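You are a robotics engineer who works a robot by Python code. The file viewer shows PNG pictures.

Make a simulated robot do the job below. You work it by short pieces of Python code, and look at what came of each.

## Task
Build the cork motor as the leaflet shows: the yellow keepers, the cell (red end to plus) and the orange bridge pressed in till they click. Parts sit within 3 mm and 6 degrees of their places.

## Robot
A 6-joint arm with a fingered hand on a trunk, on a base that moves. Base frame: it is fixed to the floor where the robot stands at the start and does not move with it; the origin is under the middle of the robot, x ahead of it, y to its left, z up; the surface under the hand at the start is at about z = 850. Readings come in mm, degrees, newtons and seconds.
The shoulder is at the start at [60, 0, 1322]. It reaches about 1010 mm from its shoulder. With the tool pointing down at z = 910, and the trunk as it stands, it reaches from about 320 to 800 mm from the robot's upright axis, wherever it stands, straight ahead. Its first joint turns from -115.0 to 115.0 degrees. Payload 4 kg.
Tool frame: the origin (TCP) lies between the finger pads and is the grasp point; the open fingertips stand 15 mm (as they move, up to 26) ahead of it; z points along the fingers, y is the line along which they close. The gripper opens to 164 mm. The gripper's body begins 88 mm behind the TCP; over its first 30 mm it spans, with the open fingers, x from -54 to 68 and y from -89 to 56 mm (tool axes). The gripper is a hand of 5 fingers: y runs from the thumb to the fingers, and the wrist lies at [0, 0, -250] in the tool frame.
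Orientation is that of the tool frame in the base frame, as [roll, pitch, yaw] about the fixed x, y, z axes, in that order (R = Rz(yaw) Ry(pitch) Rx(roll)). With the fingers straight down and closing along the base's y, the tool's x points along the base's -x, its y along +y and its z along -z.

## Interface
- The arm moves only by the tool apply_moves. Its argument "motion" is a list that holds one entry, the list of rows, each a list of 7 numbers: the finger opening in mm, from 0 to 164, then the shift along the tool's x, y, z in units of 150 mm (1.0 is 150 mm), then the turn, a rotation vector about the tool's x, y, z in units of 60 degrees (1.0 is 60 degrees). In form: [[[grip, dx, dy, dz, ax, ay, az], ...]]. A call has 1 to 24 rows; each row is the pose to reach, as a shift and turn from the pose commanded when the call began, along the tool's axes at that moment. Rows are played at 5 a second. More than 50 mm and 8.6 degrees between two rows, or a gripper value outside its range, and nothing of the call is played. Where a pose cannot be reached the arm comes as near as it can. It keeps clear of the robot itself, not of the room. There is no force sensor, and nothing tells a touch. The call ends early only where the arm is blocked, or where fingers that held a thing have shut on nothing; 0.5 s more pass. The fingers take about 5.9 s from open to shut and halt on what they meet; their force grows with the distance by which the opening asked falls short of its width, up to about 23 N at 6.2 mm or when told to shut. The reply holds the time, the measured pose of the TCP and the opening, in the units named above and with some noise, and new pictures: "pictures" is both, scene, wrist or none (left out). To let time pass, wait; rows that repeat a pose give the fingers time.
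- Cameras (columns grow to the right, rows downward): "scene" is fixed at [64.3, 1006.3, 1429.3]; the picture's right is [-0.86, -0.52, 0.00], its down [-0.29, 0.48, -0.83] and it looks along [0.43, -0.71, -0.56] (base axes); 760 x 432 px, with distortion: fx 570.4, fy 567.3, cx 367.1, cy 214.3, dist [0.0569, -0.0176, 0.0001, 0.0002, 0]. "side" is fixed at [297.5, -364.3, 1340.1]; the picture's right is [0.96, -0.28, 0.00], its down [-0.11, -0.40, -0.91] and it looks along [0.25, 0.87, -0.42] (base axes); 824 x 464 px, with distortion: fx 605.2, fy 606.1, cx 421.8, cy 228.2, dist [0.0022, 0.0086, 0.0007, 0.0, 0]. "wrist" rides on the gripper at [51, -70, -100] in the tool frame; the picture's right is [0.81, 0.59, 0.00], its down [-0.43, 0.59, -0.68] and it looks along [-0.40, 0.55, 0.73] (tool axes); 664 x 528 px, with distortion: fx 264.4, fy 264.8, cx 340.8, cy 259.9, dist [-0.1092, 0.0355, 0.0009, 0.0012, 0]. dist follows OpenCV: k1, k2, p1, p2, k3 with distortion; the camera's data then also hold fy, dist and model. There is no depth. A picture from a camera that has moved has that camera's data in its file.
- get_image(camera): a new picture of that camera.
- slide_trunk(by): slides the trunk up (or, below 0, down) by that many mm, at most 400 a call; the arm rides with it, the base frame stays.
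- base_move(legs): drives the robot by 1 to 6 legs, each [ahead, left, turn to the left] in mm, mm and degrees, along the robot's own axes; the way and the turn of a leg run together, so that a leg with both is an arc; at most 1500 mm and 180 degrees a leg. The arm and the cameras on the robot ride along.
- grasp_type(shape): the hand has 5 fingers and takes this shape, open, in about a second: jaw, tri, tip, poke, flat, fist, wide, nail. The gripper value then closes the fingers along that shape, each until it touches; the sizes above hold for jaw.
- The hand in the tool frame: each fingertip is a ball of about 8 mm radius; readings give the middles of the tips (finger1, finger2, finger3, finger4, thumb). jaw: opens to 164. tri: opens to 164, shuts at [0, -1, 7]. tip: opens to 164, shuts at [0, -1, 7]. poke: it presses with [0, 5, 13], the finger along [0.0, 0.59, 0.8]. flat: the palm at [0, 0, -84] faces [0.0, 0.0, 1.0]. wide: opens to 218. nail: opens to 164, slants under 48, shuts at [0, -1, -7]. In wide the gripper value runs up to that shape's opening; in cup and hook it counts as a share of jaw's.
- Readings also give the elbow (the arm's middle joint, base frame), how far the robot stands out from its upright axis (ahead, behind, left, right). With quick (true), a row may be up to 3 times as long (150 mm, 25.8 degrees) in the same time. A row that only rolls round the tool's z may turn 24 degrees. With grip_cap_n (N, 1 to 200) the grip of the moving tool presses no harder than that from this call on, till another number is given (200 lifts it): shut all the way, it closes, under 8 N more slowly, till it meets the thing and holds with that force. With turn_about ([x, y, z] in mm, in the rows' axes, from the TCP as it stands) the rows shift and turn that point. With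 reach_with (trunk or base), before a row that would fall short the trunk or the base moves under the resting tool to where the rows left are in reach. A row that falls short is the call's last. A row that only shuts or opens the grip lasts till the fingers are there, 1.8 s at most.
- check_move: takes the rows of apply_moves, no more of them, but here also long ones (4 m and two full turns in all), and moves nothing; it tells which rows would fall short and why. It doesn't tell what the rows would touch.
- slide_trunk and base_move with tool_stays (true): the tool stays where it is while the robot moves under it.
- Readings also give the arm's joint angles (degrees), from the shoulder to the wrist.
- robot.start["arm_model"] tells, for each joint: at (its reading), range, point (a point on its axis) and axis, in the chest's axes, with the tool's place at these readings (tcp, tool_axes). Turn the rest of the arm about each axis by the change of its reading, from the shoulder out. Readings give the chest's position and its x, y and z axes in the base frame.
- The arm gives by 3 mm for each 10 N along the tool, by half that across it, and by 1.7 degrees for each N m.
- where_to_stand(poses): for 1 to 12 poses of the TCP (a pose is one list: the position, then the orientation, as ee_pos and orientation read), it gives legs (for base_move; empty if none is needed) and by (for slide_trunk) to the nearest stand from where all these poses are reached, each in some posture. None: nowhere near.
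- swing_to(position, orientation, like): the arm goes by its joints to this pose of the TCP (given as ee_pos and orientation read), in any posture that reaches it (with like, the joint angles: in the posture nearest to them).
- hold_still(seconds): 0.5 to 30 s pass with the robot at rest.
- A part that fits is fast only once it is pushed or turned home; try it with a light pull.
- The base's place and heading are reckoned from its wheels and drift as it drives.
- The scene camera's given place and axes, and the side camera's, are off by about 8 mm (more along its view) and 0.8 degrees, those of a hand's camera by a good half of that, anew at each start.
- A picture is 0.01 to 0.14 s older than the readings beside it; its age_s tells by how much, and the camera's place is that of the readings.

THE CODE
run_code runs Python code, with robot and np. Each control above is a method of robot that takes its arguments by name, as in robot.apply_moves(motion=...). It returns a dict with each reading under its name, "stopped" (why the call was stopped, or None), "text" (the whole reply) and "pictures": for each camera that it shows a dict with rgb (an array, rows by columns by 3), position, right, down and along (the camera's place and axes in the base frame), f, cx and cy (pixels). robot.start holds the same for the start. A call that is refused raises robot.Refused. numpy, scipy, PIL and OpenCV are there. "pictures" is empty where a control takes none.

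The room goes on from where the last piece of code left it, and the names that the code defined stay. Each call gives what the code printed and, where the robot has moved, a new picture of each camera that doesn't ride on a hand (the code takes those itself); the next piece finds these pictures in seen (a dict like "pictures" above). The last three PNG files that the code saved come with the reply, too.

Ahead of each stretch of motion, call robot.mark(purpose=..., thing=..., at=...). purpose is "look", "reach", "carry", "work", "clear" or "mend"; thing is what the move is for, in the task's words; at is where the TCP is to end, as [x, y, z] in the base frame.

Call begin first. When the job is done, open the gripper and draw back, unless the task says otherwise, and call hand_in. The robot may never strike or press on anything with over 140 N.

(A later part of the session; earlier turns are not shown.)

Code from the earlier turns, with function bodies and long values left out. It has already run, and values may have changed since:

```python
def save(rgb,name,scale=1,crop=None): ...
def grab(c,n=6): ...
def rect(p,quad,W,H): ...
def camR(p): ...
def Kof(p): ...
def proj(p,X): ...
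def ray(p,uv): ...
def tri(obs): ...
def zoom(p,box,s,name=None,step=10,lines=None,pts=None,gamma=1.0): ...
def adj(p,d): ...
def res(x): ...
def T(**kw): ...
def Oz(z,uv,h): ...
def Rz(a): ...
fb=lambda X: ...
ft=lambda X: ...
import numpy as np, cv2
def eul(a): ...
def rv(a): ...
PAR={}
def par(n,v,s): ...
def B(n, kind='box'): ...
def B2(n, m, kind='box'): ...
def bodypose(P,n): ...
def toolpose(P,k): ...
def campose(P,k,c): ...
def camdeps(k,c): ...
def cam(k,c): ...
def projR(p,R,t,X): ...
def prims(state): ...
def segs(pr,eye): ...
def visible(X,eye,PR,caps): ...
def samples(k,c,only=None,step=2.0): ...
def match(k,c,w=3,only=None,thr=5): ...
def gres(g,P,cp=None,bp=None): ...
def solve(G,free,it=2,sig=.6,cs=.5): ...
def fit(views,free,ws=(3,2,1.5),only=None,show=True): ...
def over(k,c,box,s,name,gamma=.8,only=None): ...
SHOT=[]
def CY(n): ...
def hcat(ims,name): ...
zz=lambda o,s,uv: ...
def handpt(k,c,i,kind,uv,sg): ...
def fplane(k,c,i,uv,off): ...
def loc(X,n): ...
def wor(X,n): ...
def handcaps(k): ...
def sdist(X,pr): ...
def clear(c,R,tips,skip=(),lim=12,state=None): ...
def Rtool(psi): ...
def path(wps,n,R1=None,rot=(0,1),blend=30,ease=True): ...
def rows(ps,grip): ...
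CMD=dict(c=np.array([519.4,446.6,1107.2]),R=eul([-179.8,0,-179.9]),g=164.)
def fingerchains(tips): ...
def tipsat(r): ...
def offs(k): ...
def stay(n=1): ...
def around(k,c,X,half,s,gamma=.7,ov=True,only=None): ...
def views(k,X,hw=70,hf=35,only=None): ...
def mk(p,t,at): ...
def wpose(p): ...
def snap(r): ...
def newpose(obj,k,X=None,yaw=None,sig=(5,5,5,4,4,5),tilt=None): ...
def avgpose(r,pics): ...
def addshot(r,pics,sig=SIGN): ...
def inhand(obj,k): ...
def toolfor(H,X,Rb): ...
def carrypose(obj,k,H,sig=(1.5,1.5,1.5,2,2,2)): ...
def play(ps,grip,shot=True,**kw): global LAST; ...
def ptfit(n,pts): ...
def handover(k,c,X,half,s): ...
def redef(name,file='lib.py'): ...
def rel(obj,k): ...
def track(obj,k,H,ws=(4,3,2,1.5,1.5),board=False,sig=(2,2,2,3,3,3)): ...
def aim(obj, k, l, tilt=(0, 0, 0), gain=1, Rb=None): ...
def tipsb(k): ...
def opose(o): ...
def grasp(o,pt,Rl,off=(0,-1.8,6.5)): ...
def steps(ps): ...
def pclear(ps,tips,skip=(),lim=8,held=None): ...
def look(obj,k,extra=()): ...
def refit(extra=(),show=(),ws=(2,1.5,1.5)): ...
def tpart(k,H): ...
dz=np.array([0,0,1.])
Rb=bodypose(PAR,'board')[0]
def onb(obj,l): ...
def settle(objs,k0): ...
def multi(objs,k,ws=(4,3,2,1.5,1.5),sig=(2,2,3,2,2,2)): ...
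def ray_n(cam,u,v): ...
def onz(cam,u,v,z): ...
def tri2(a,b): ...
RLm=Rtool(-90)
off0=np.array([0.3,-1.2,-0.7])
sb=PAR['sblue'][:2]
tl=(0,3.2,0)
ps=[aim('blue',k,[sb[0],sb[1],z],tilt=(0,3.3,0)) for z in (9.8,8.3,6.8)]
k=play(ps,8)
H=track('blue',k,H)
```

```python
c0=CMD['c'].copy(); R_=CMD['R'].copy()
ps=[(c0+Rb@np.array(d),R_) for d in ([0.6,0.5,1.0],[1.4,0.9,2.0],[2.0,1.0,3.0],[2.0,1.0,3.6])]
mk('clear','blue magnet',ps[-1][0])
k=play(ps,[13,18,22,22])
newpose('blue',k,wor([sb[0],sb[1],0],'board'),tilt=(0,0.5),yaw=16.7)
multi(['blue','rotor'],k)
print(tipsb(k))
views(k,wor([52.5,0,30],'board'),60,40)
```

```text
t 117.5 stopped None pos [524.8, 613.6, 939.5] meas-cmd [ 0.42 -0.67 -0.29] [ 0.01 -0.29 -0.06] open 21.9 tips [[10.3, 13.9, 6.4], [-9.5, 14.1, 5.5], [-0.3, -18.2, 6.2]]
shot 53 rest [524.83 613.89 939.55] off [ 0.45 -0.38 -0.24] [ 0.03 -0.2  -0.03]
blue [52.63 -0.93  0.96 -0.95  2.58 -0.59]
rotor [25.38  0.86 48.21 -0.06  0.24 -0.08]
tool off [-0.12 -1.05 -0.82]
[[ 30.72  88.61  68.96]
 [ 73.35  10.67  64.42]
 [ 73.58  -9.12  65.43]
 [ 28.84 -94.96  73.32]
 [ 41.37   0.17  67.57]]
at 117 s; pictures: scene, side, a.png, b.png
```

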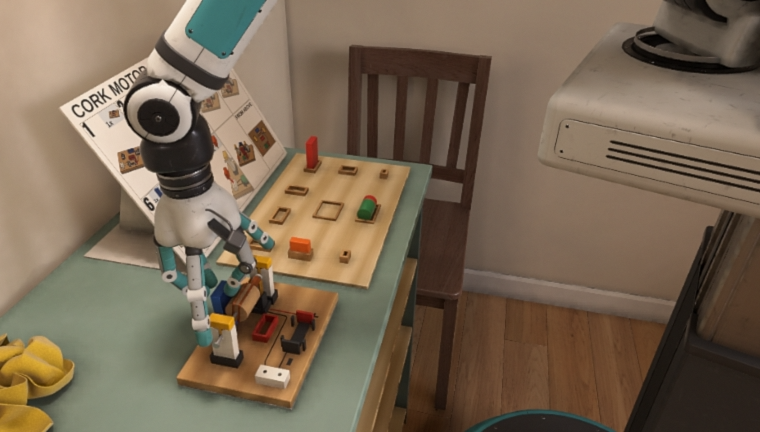

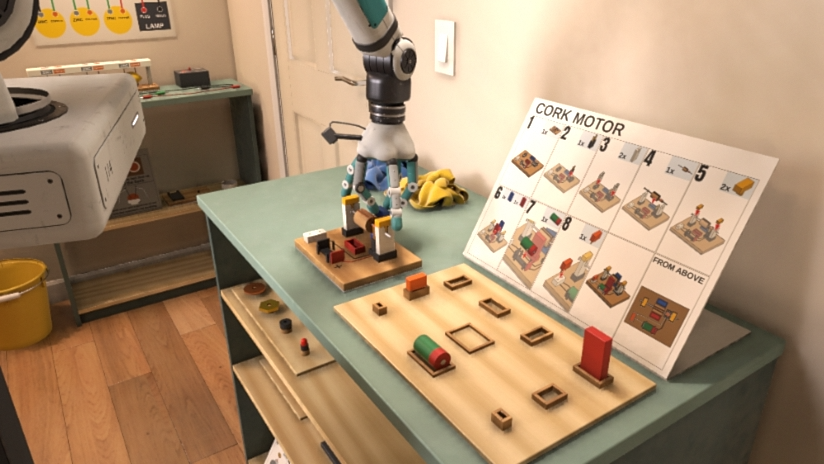

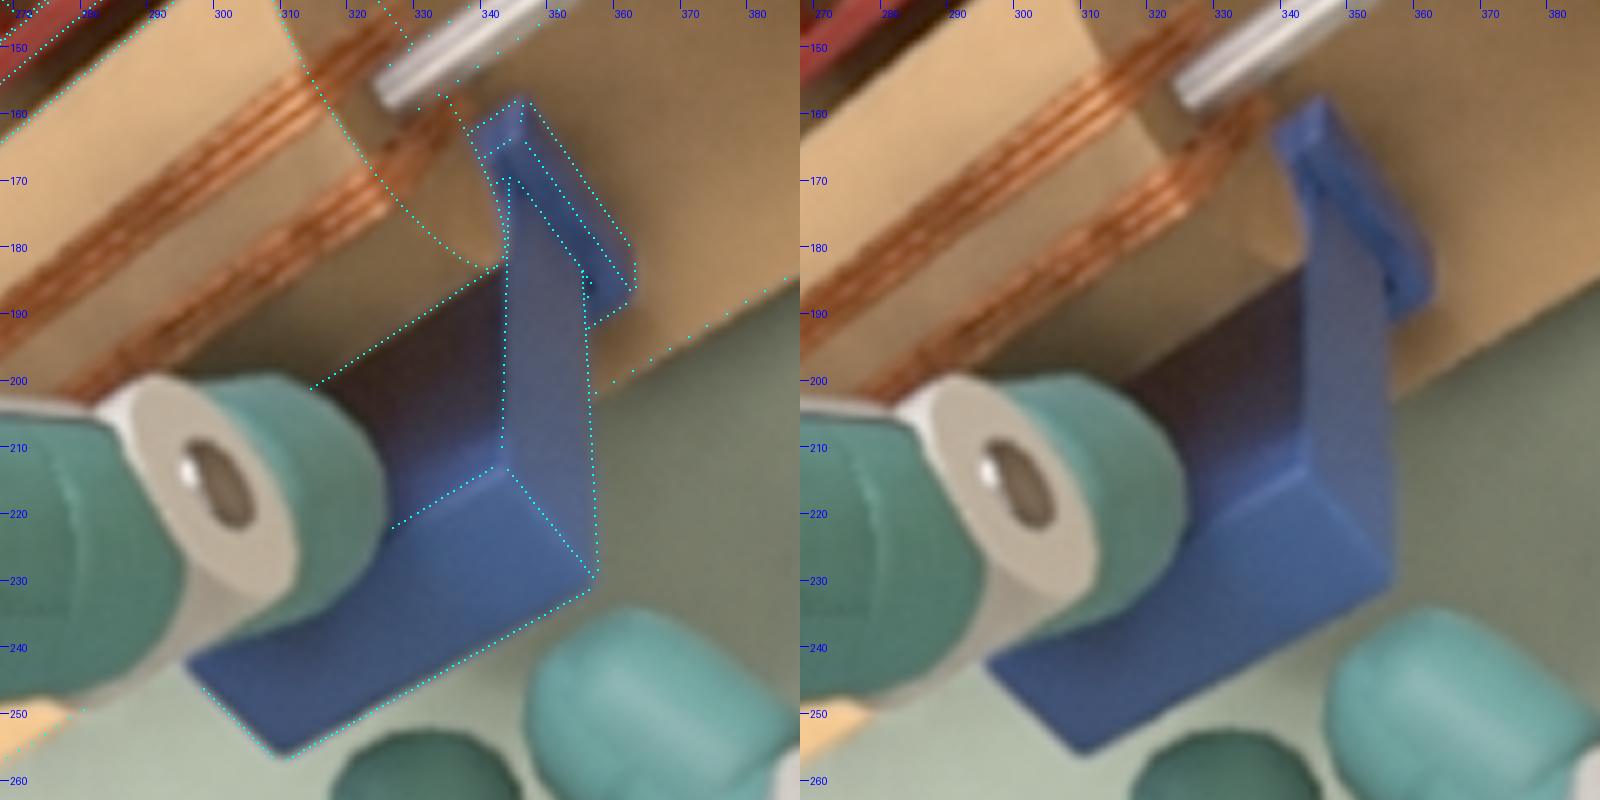

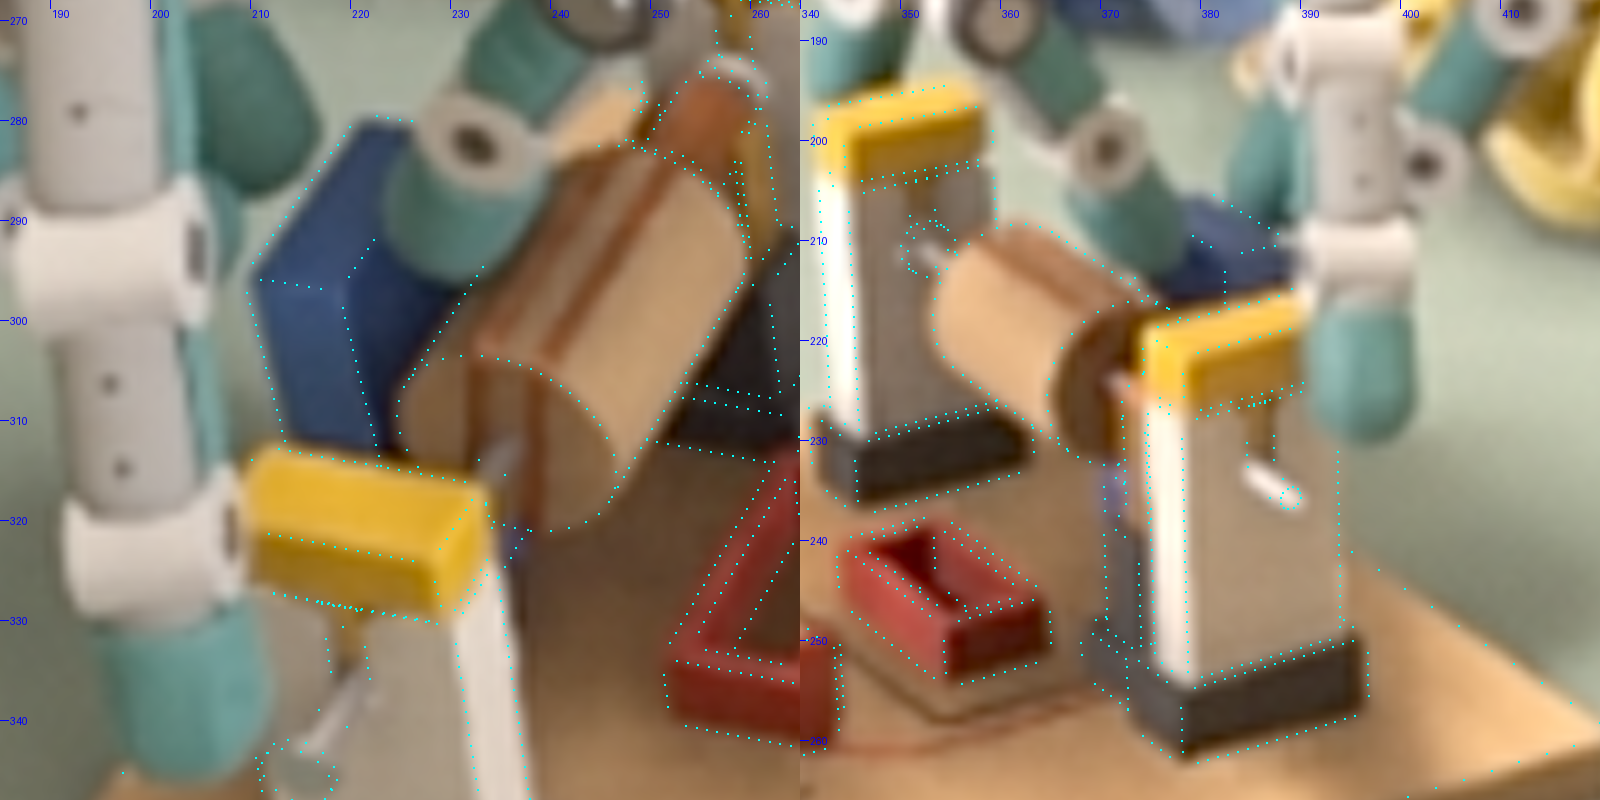

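```python
g,Rg=grasp('red',[0,0,63.7-5.5],RLm,off=(0,-1.8,6.0))
c0=CMD['c'].copy()
hov=g+dz*24-np.array([1.0,-1.4,-0.9])
ps=path([c0+dz*40,hov+dz*30,hov],18,Rg,rot=(0.1,0.9),blend=[20,24])
print(steps(ps)); print(pclear(ps,np.array(SHOT[k]['tips']),lim=12))
print(robot.check_move(motion=[rows(ps,25)])['text'])
assert steps(ps)[0]<50
mk('reach','red magnet',g)
k=play(ps,[22,22]+[25]*(len(ps)-2))
n=newpose('blue',k,wor([sb[0],sb[1],0],'board'),tilt=(0,0.5),yaw=16.7,sig=(1,1,3,2,2,2))
fit([(k,'scene'),(k,'side')],[n],ws=(3,2,1.5,1.5),only=['blue'],show=False)
print('blue',rel('blue',k))
o,oR=look('red',k)
views(k,wor([52.5,0,30],'board'),60,40)
import shutil; shutil.copy('b.png','c.png')
views(k,PAR['red_0'][:3]+dz*40,90,40)
```

```text
(np.float64(43.4), np.float64(0.4))
[((4, 'blue', 0), (0.4, 0)), ((1, 'blue', 0), (3.5, 0)), ((4, 'rotor', 0), (4.0, 0)), ((2, 'blue', 0), (4.1, 0))]
every row is in reach
fingertips at the last pose, as now bent (base frame): [[633.0, 249.0, 940.0], [697.0, 185.0, 939.0], [702.0, 166.0, 939.0], [683.0, 71.0, 943.0], [669.0, 167.0, 939.0]]
t 121.6 stopped None pos [685.2, 171.7, 944.4] meas-cmd [-0.58 -1.4  -1.39] [-0.12  0.07  0.2 ] open 23.9 tips [[11.5, 15.8, 7.7], [-12.1, 15.7, 6.4], [-0.4, -20.1, 7.3]]
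shot 54 rest [685.4  171.75 945.29] off [-0.38 -1.34 -0.5 ] [-0.04  0.14  0.19]
blue [52.09 -0.45 -0.02 -0.01 -0.04 -0.43]
red [684.82 171.42 856.86   0.06   0.14  16.59] [0.06 0.1  0.13 0.13 0.08 0.14] tool off [-0.09 -1.78 -1.26] [-0.04  0.17  0.2 ] n [ 0.29 -0.44 -0.76  0.    0.03  0.02]
at 122 s; pictures: scene, side, c.png, a.png, b.png
```

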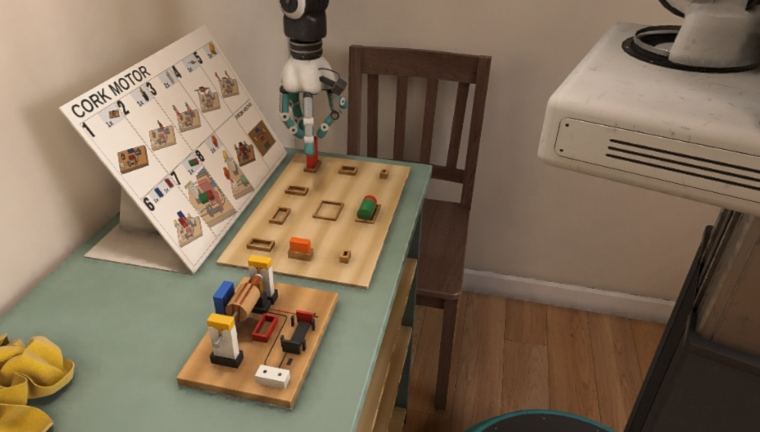

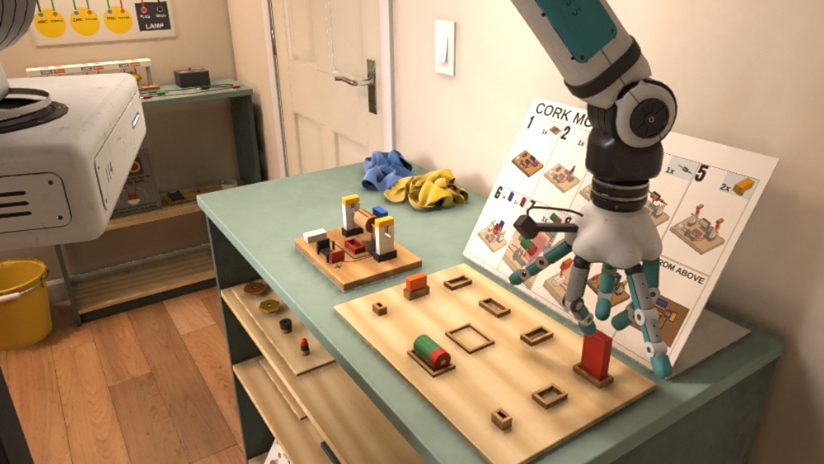

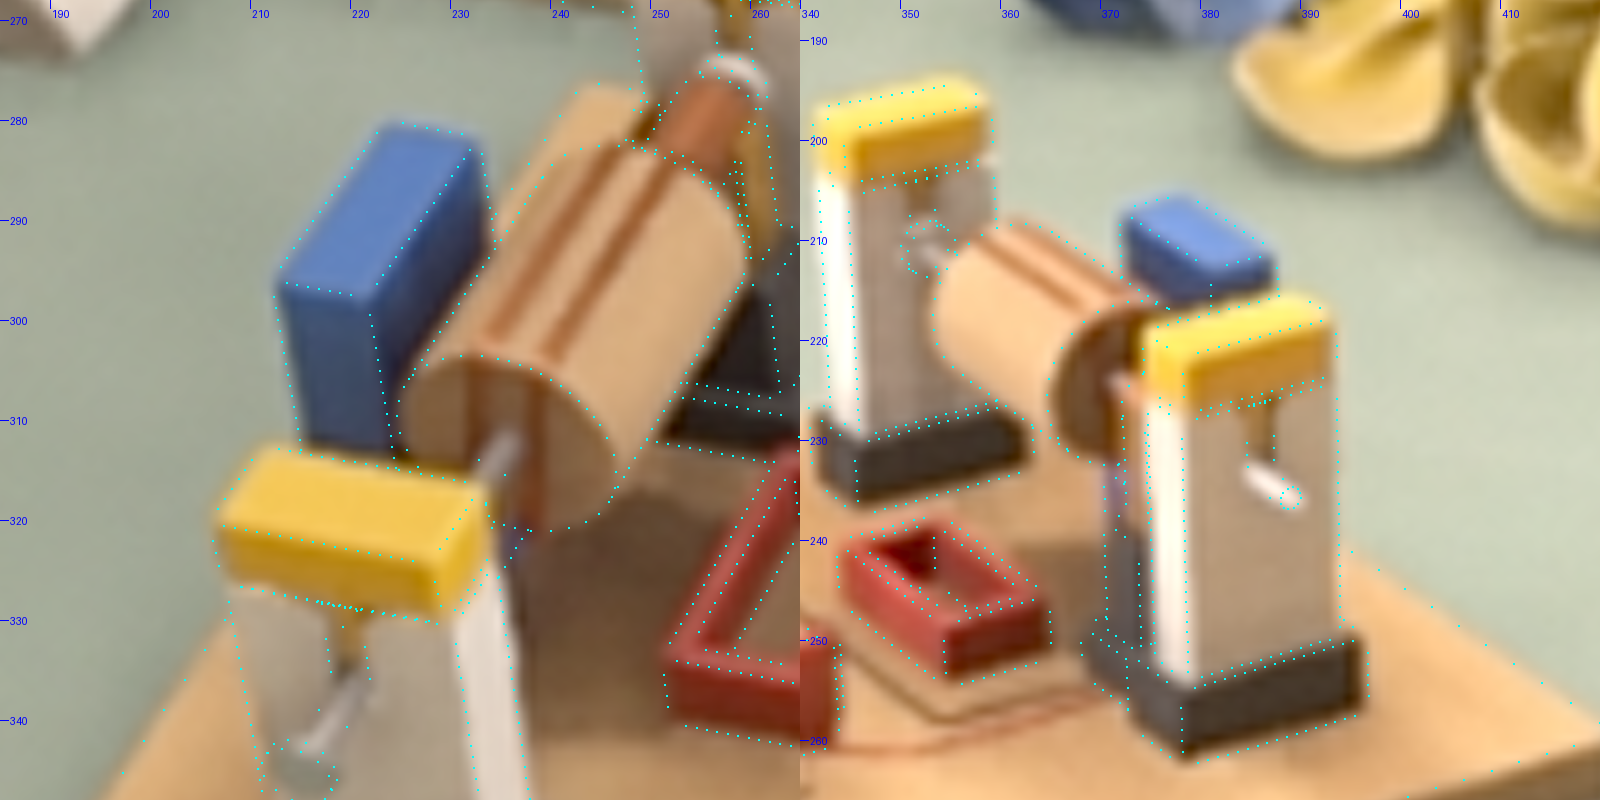

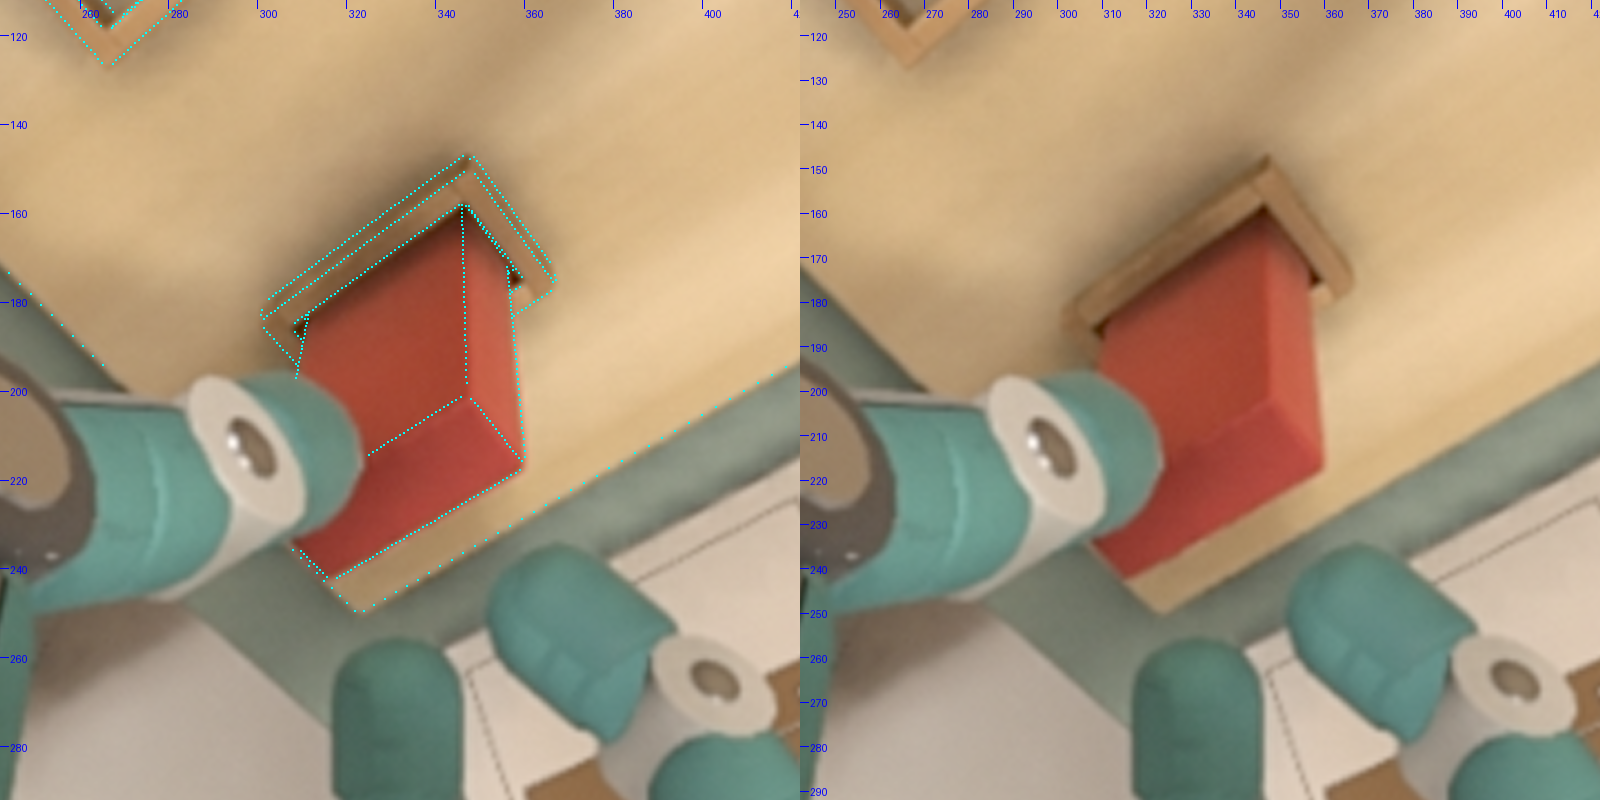

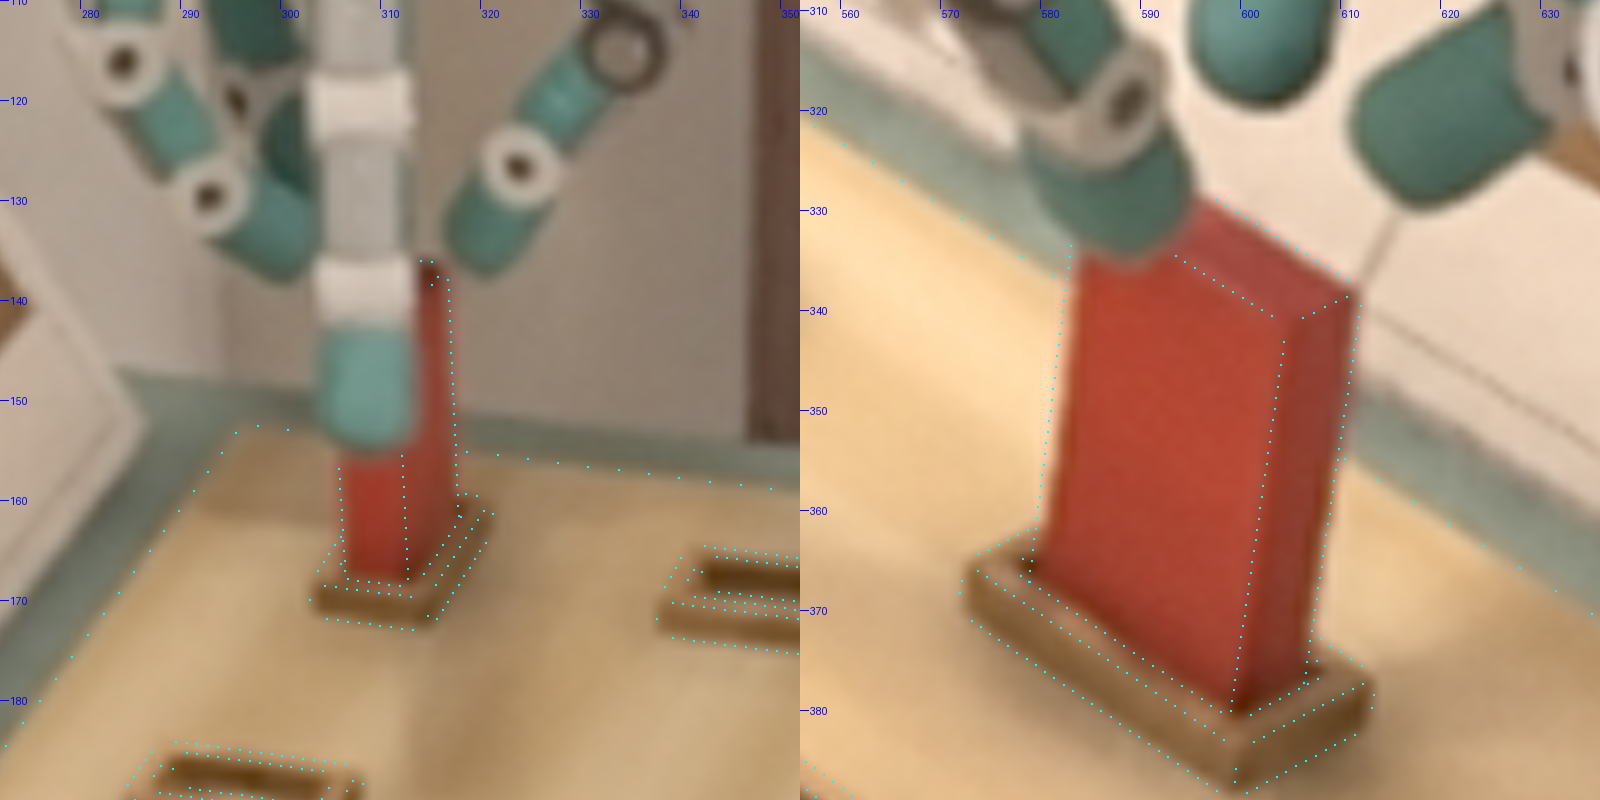

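```python
g,Rg=grasp('red',[0,0,63.7-5.5],RLm,off=(0,-1.5,6.0))
gc=g-np.array([0.3,-1.5,-1.1]); Rc=oR.T@Rg
ps=path([gc+dz*10,gc],4,Rc,blend=[5])
print(steps(ps))
mk('reach','red magnet',gc)
play(ps,25,shot=False)
k=play(stay(2),8,grip_cap_n=8)
H=track('red',k,None,sig=(1,1,0.5,2,2,2))
print(tpart(k,H))
views(k,PAR['red_0'][:3]+dz*45,80,40)
sr=PAR['sred'][:2]
Rm=Rb@rv([0,-3,0])
cH,RH=toolfor(H,wor([sr[0]-0.3,sr[1],17.5],'board'),Rm); cH=cH-off0
c0=CMD['c'].copy()
w1=c0+dz*56; w2=cH+Rb@np.array([-12,-110,30]); w3=cH+Rb@np.array([-6,0,28])
ps=path([w1,w2,w3,cH],24,RH,rot=(0.2,0.9),blend=[30,60,20])
T88=tipsat(15); T88[0]=[88,-29,5]; T88[3]=[-88,-29,5]
print(steps(ps)); print(pclear(ps,T88,skip=('red',),lim=12,held=('red',H)))
print(np.array([loc(p[0]+p[1]@H[1],'board') for p in ps]))
```

```text
(np.float64(8.1), np.float64(0.1))
t 122.6 stopped None pos [687.0, 171.5, 920.8] meas-cmd [ 0.9  -1.79 -1.36] [ 0.21  0.04 -0.08] open 23.9 tips [[11.5, 15.8, 7.7], [-12.1, 15.7, 6.4], [-0.4, -20.1, 7.3]]
t 124.1 stopped None pos [687.1, 171.4, 920.7] meas-cmd [ 1.   -1.89 -1.46] [0.09 0.1  0.02] open 13.9 tips [[8.3, 12.2, 5.4], [-8.8, 12.4, 6.0], [0.8, -14.3, 6.0]]
shot 55 rest [686.69 171.53 920.53] off [ 0.6  -1.76 -1.63] [0.17 0.1  0.  ]
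(55, 'scene', 1262, 0.16) (55, 'side', 1317, 0.14) (55, 'wrist', 612, 0.17) 
red on board [  87.58 -468.94  -10.23    0.33    0.27   -0.81] sd [0.15 0.13 0.19 0.18 0.19 0.31] | tool off [ 0.15 -1.56 -1.49] [0.08 0.13 0.02] | in hand [-0.1  -0.75 64.  ] 
[[ 12.55   8.74  58.63]
 [ 12.91  -8.35  58.1 ]
 [-13.88   1.    57.92]]
(np.float64(34.2), np.float64(0.2))
[(('red', 'board', 4), (5.8, 23)), (('red', 'rotor', 0), (7.3, 23)), ((2, 'rotor', 0), (9.6, 23)), ((1, 'rotor', 0), (9.6, 23))]
[[  87.99 -467.54   -5.96]
 [  87.99 -467.54    2.06]
 [  88.   -467.54   14.85]
 [  87.35 -465.28   31.67]
 [  83.21 -451.15   45.43]
 [  76.5  -428.1    47.36]
 [  69.02 -402.12   47.42]
 [  60.95 -373.86   47.49]
 [  52.35 -343.77   47.56]
 [  43.34 -312.31   47.64]
 [  34.06 -279.94   47.73]
 [  24.65 -247.11   47.81]
 [  15.24 -214.27   47.9 ]
 [   5.96 -181.9    47.98]
 [  -2.66 -150.33   48.04]
 [  -8.59 -119.6    47.95]
 [ -11.55  -90.33   47.71]
 [ -11.87  -63.27   47.35]
 [ -10.44  -39.09   46.92]
 [  -9.08  -18.25   46.52]
 [  -6.88   -3.01   40.39]
 [  -4.17    0.96   28.76]
 [  -2.49    1.06   20.92]
 [  -1.91    1.06   18.2 ]]
at 124 s; pictures: scene, side, a.png, b.png
```

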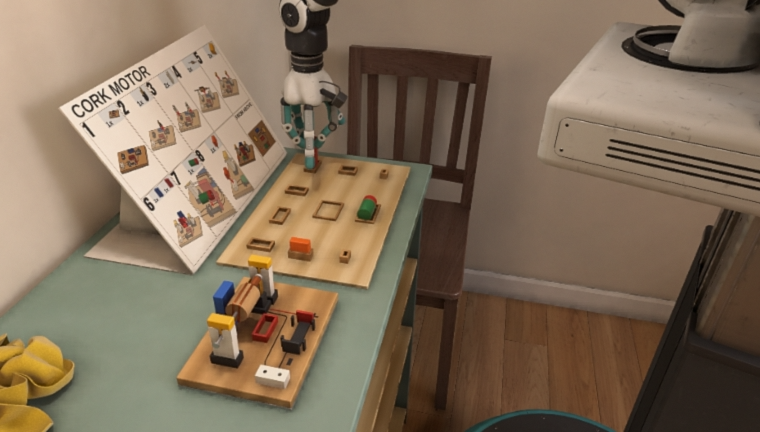

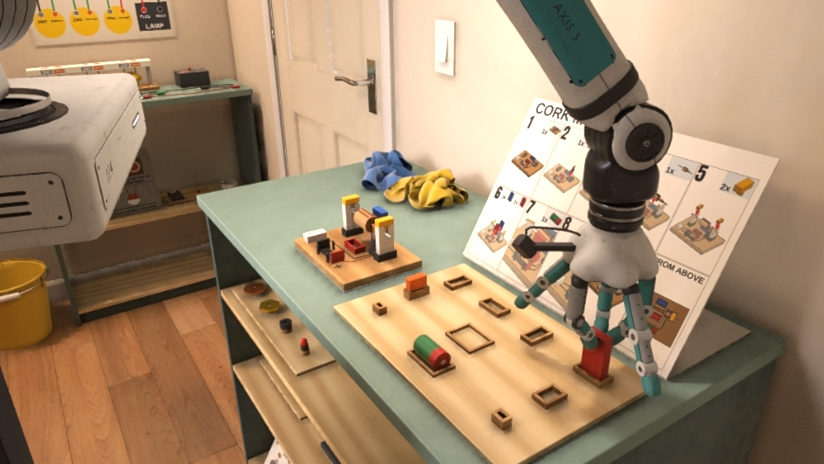

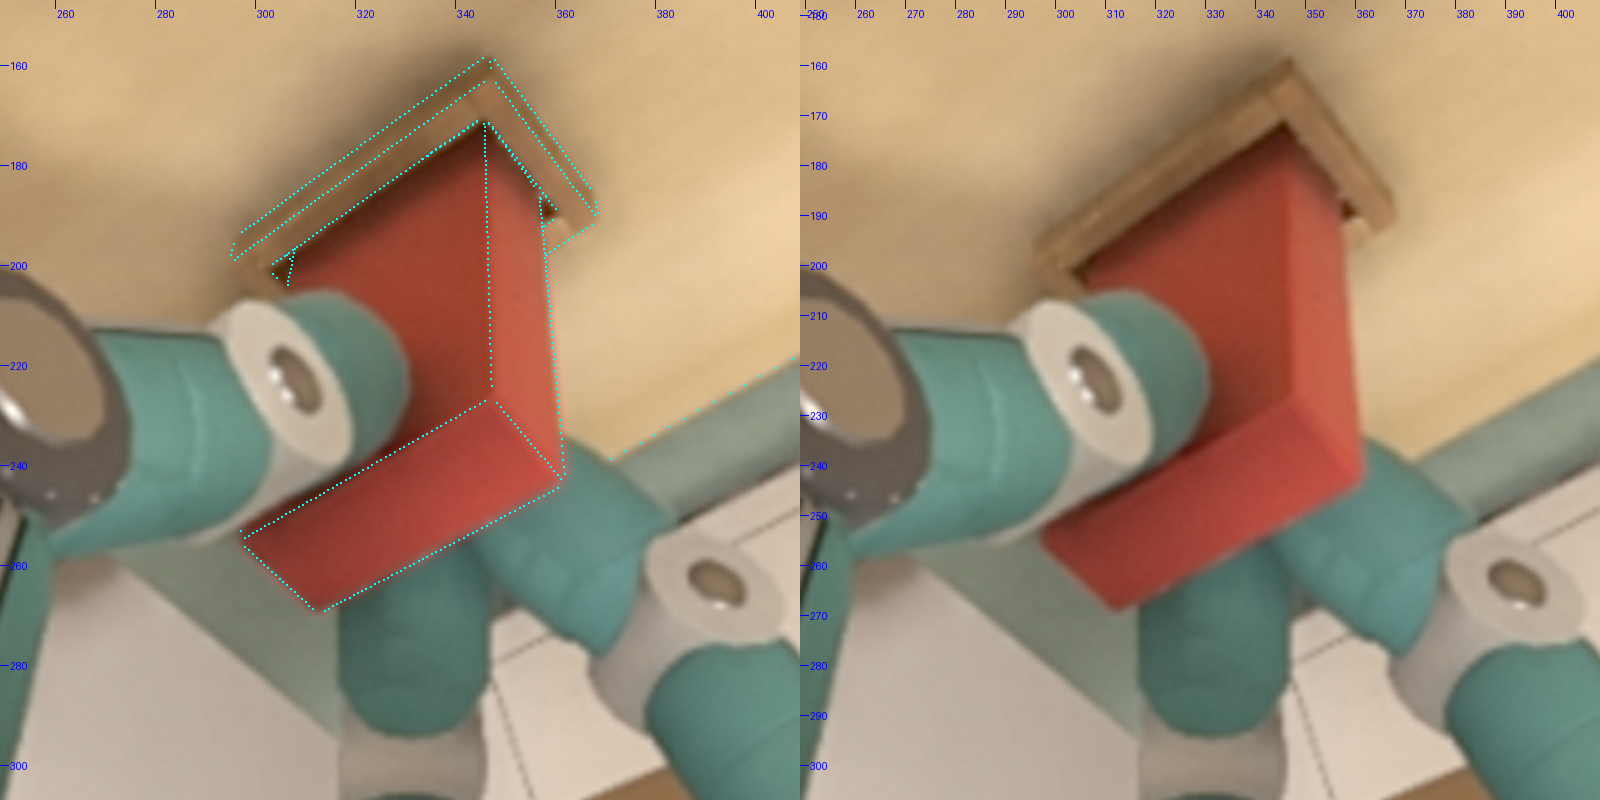

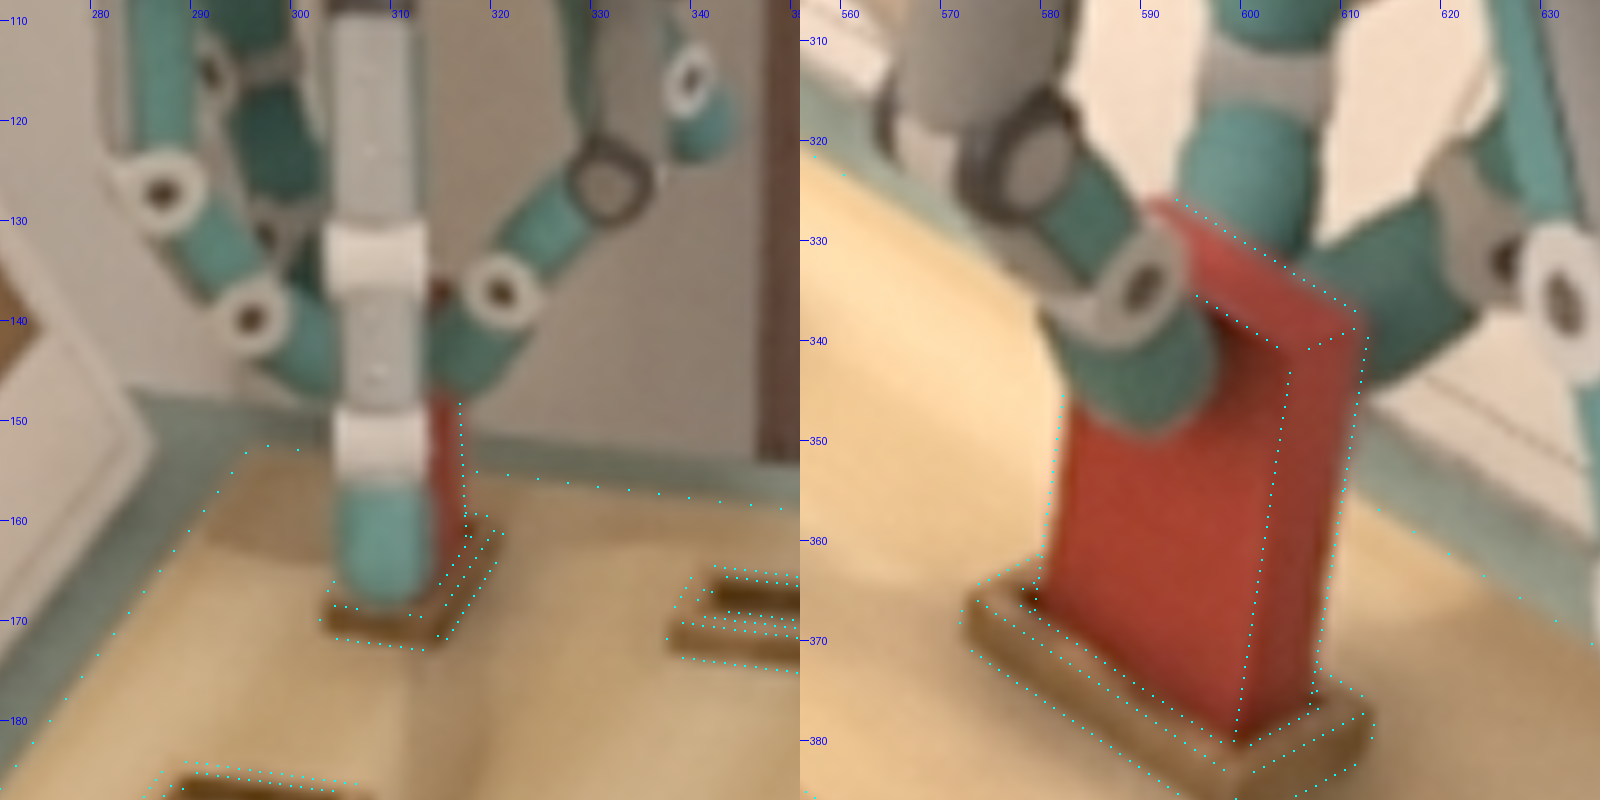

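```python
Rm=Rb@rv([0,-1.8,0])
cH,RH=toolfor(H,wor([sr[0]-1.3,sr[1],17.5],'board'),Rm); cH=cH-off0
w1=c0+dz*56; w2=cH+Rb@np.array([-12,-110,30]); w3=cH+Rb@np.array([-6,0,28])
ps=path([w1,w2,w3,cH],24,RH,rot=(0.2,0.9),blend=[30,60,20])
print(steps(ps)); print(pclear(ps,T88,skip=('red',),lim=12,held=('red',H)))
mk('carry','red magnet',cH-dz*11)
k=play(ps,8)
H=track('red',k,H)
print(tpart(k,H)); print(tipsb(k))
views(k,wor([-1.5,0,30],'board'),70,40)
```

```text
(np.float64(34.2), np.float64(0.1))
[(('red', 'board', 4), (5.9, 23)), (('red', 'rotor', 0), (7.6, 23)), ((2, 'rotor', 0), (9.3, 23)), ((1, 'rotor', 0), (9.3, 23))]
t 129.2 stopped None pos [460.6, 594.5, 949.1] meas-cmd [-1.55 -1.09  0.1 ] [ 0.19 -0.12  0.12] open 12.9 tips [[9.1, 11.0, 6.8], [-8.6, 10.7, 5.9], [0.2, -13.3, 7.3]]
shot 56 rest [460.78 594.7  948.24] off [-1.37 -0.89 -0.76] [ 0.2  -0.03  0.16]
(56, 'scene', 857, 0.19) (56, 'side', 1231, 0.14) (56, 'wrist', 1343, 0.21) 
red on board [-4.34  0.24 17.16 -0.93 -2.94  0.29] sd [0.15 0.12 0.27 0.17 0.17 0.3 ] | tool off [-1.27 -0.69 -1.16] [0.22 0.05 0.12] | in hand [-0.88 -0.78 63.87] [-1.14 -1.15 -0.22]
[[ 12.56   9.12  57.05]
 [ 12.36  -8.6   57.67]
 [-11.7    0.1   56.76]]
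[[-35.64  90.82  74.52]
 [  5.23  10.34  74.63]
 [  5.08  -7.36  75.52]
 [-35.71 -93.69  77.22]
 [-18.94   1.19  73.24]]
at 129 s; pictures: scene, side, a.png, b.png
```

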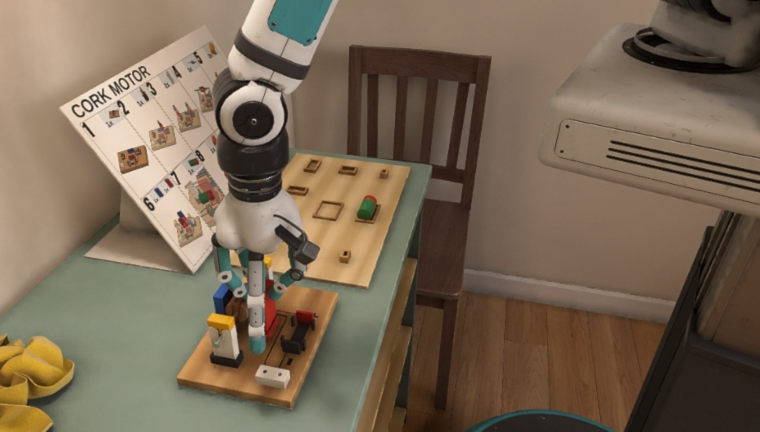

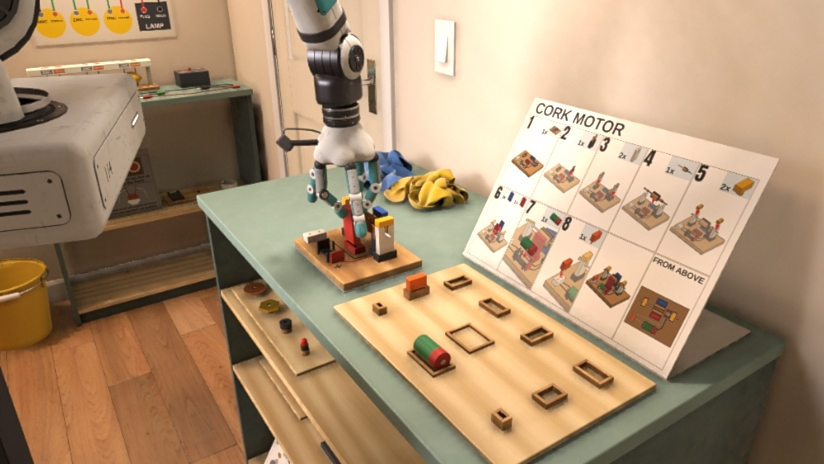

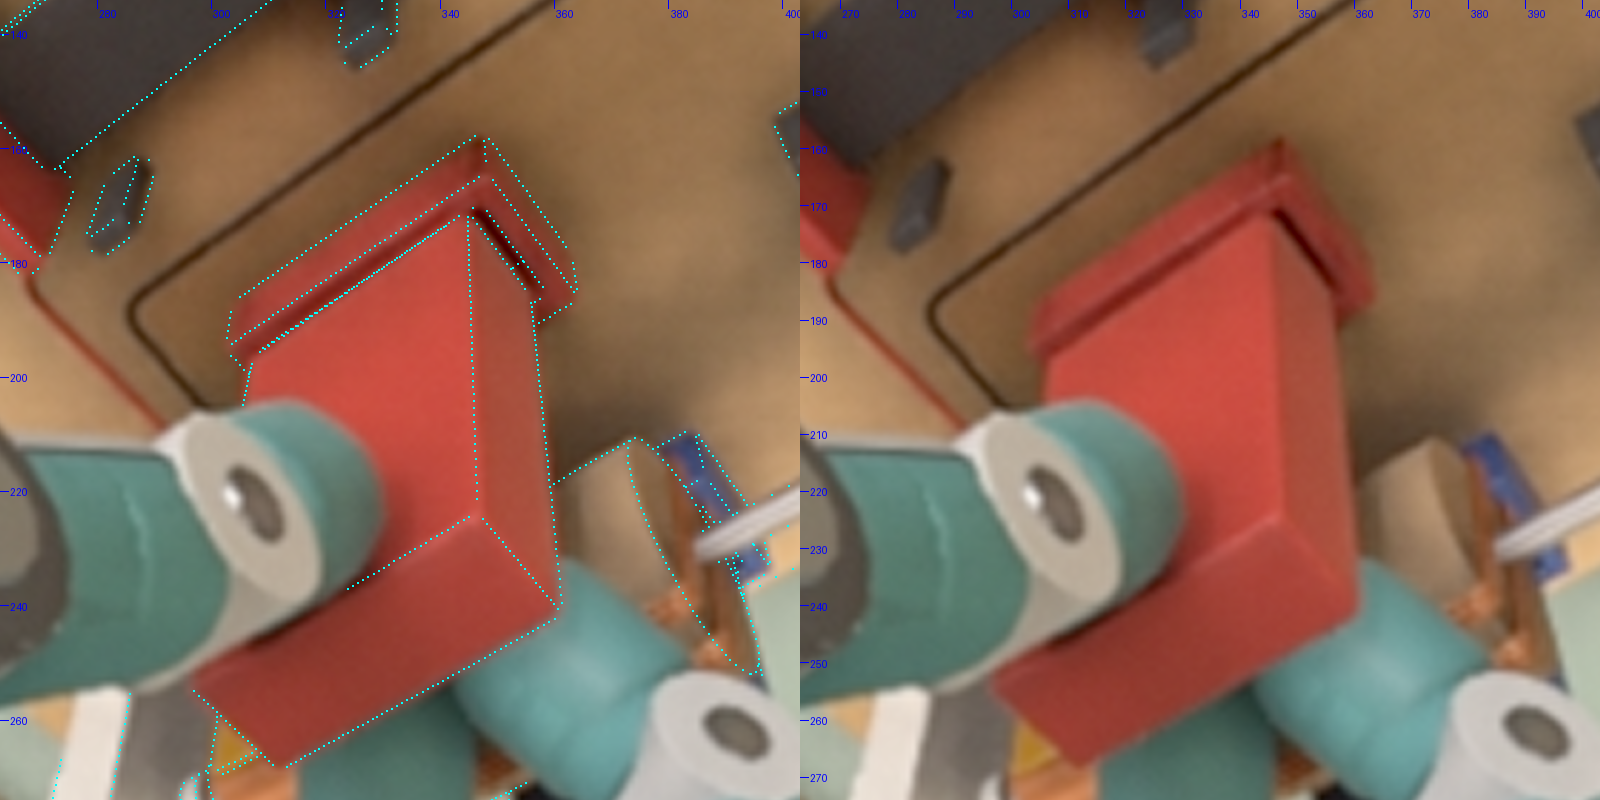

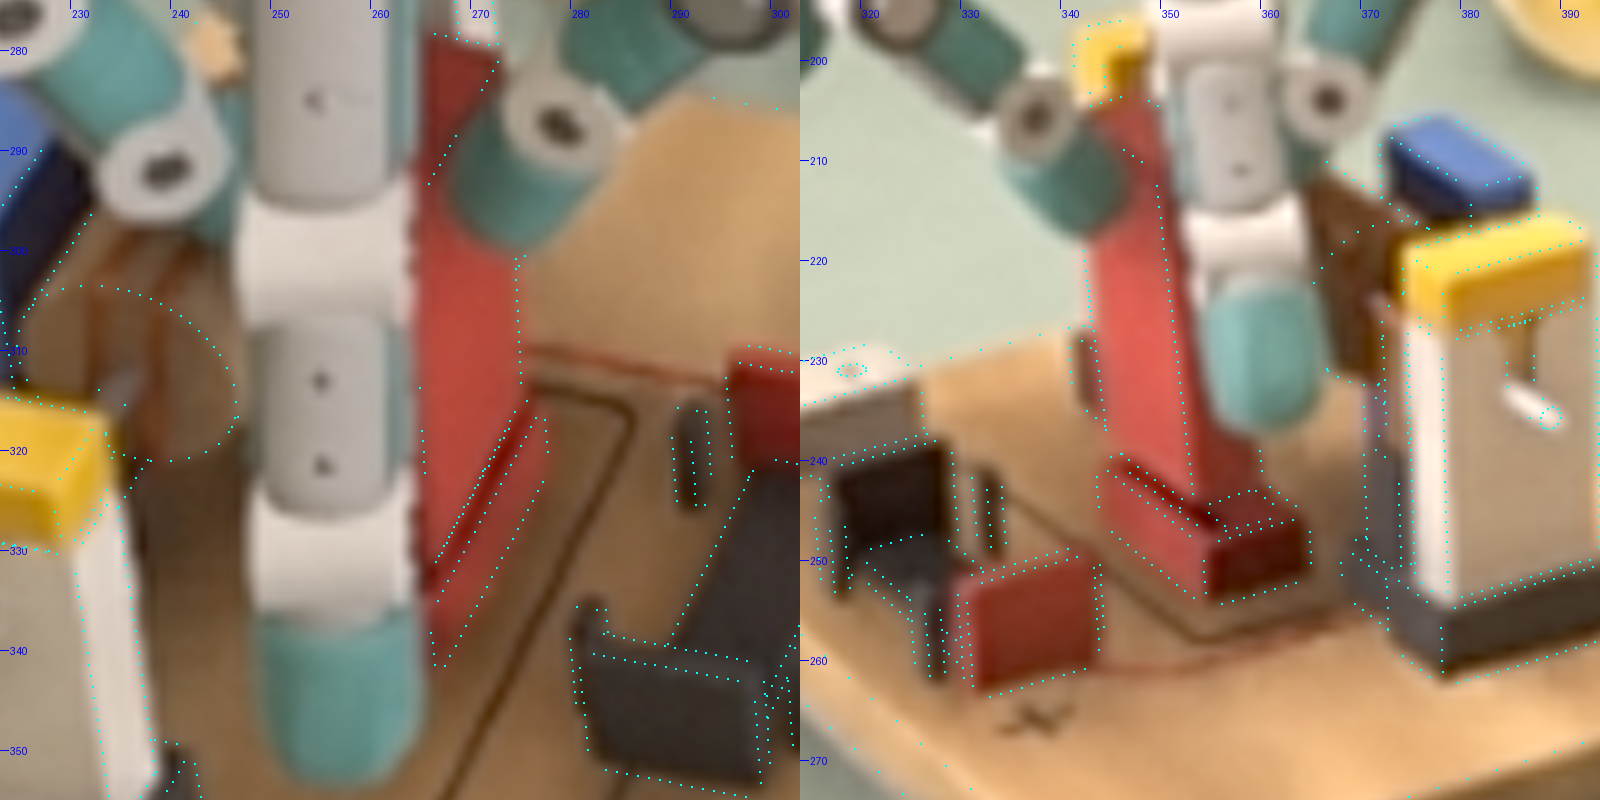

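```python
tl=(0,-3.2,0)
ps=[aim('red',k,[sr[0]-0.4,sr[1],z],tilt=tl) for z in (15.3,13.5,12,10.7,9.5)]
print(steps(ps),pclear(ps,np.array(SHOT[k]['tips']),skip=('red',),lim=8))
mk('carry','red magnet',ps[-1][0])
k=play(ps,8)
H=track('red',k,H)
print(tpart(k,H)); print(tipsb(k))
views(k,wor([-1.5,0,30],'board'),60,40)
```

```text
(np.float64(3.1), np.float64(1.0)) [((1, 'rotor', 0), (2.9, 4)), ((2, 'rotor', 0), (3.6, 4))]
t 130.4 stopped None pos [463.2, 594.6, 941.7] meas-cmd [-1.28 -0.17  0.36] [-0.15 -0.16  0.38] open 12.9 tips [[9.1, 11.0, 6.8], [-8.6, 10.7, 5.9], [0.2, -13.3, 7.3]]
shot 57 rest [463.55 595.17 940.59] off [-0.93  0.4  -0.75] [-0.14 -0.15  0.34]
(57, 'scene', 851, 0.19) (57, 'side', 1230, 0.14) (57, 'wrist', 1358, 0.24) 
red on board [-1.14 -0.52 10.44 -0.43 -4.01 -0.02] sd [0.23 0.17 0.3  0.22 0.28 0.34] | tool off [-0.92 -0.65 -0.62] [-0.1  -0.12  0.4 ] | in hand [-0.78 -0.27 63.5 ] [-0.74 -0.1   0.29]
[[ 12.73   8.99  56.54]
 [ 12.63  -8.72  57.13]
 [-11.49  -0.15  56.54]]
[[-33.29  89.36  68.15]
 [  7.6    8.9   67.67]
 [  7.46  -8.81  68.38]
 [-33.31 -95.17  68.97]
 [-16.56  -0.25  66.04]]
at 130 s; pictures: scene, side, a.png, b.png
```

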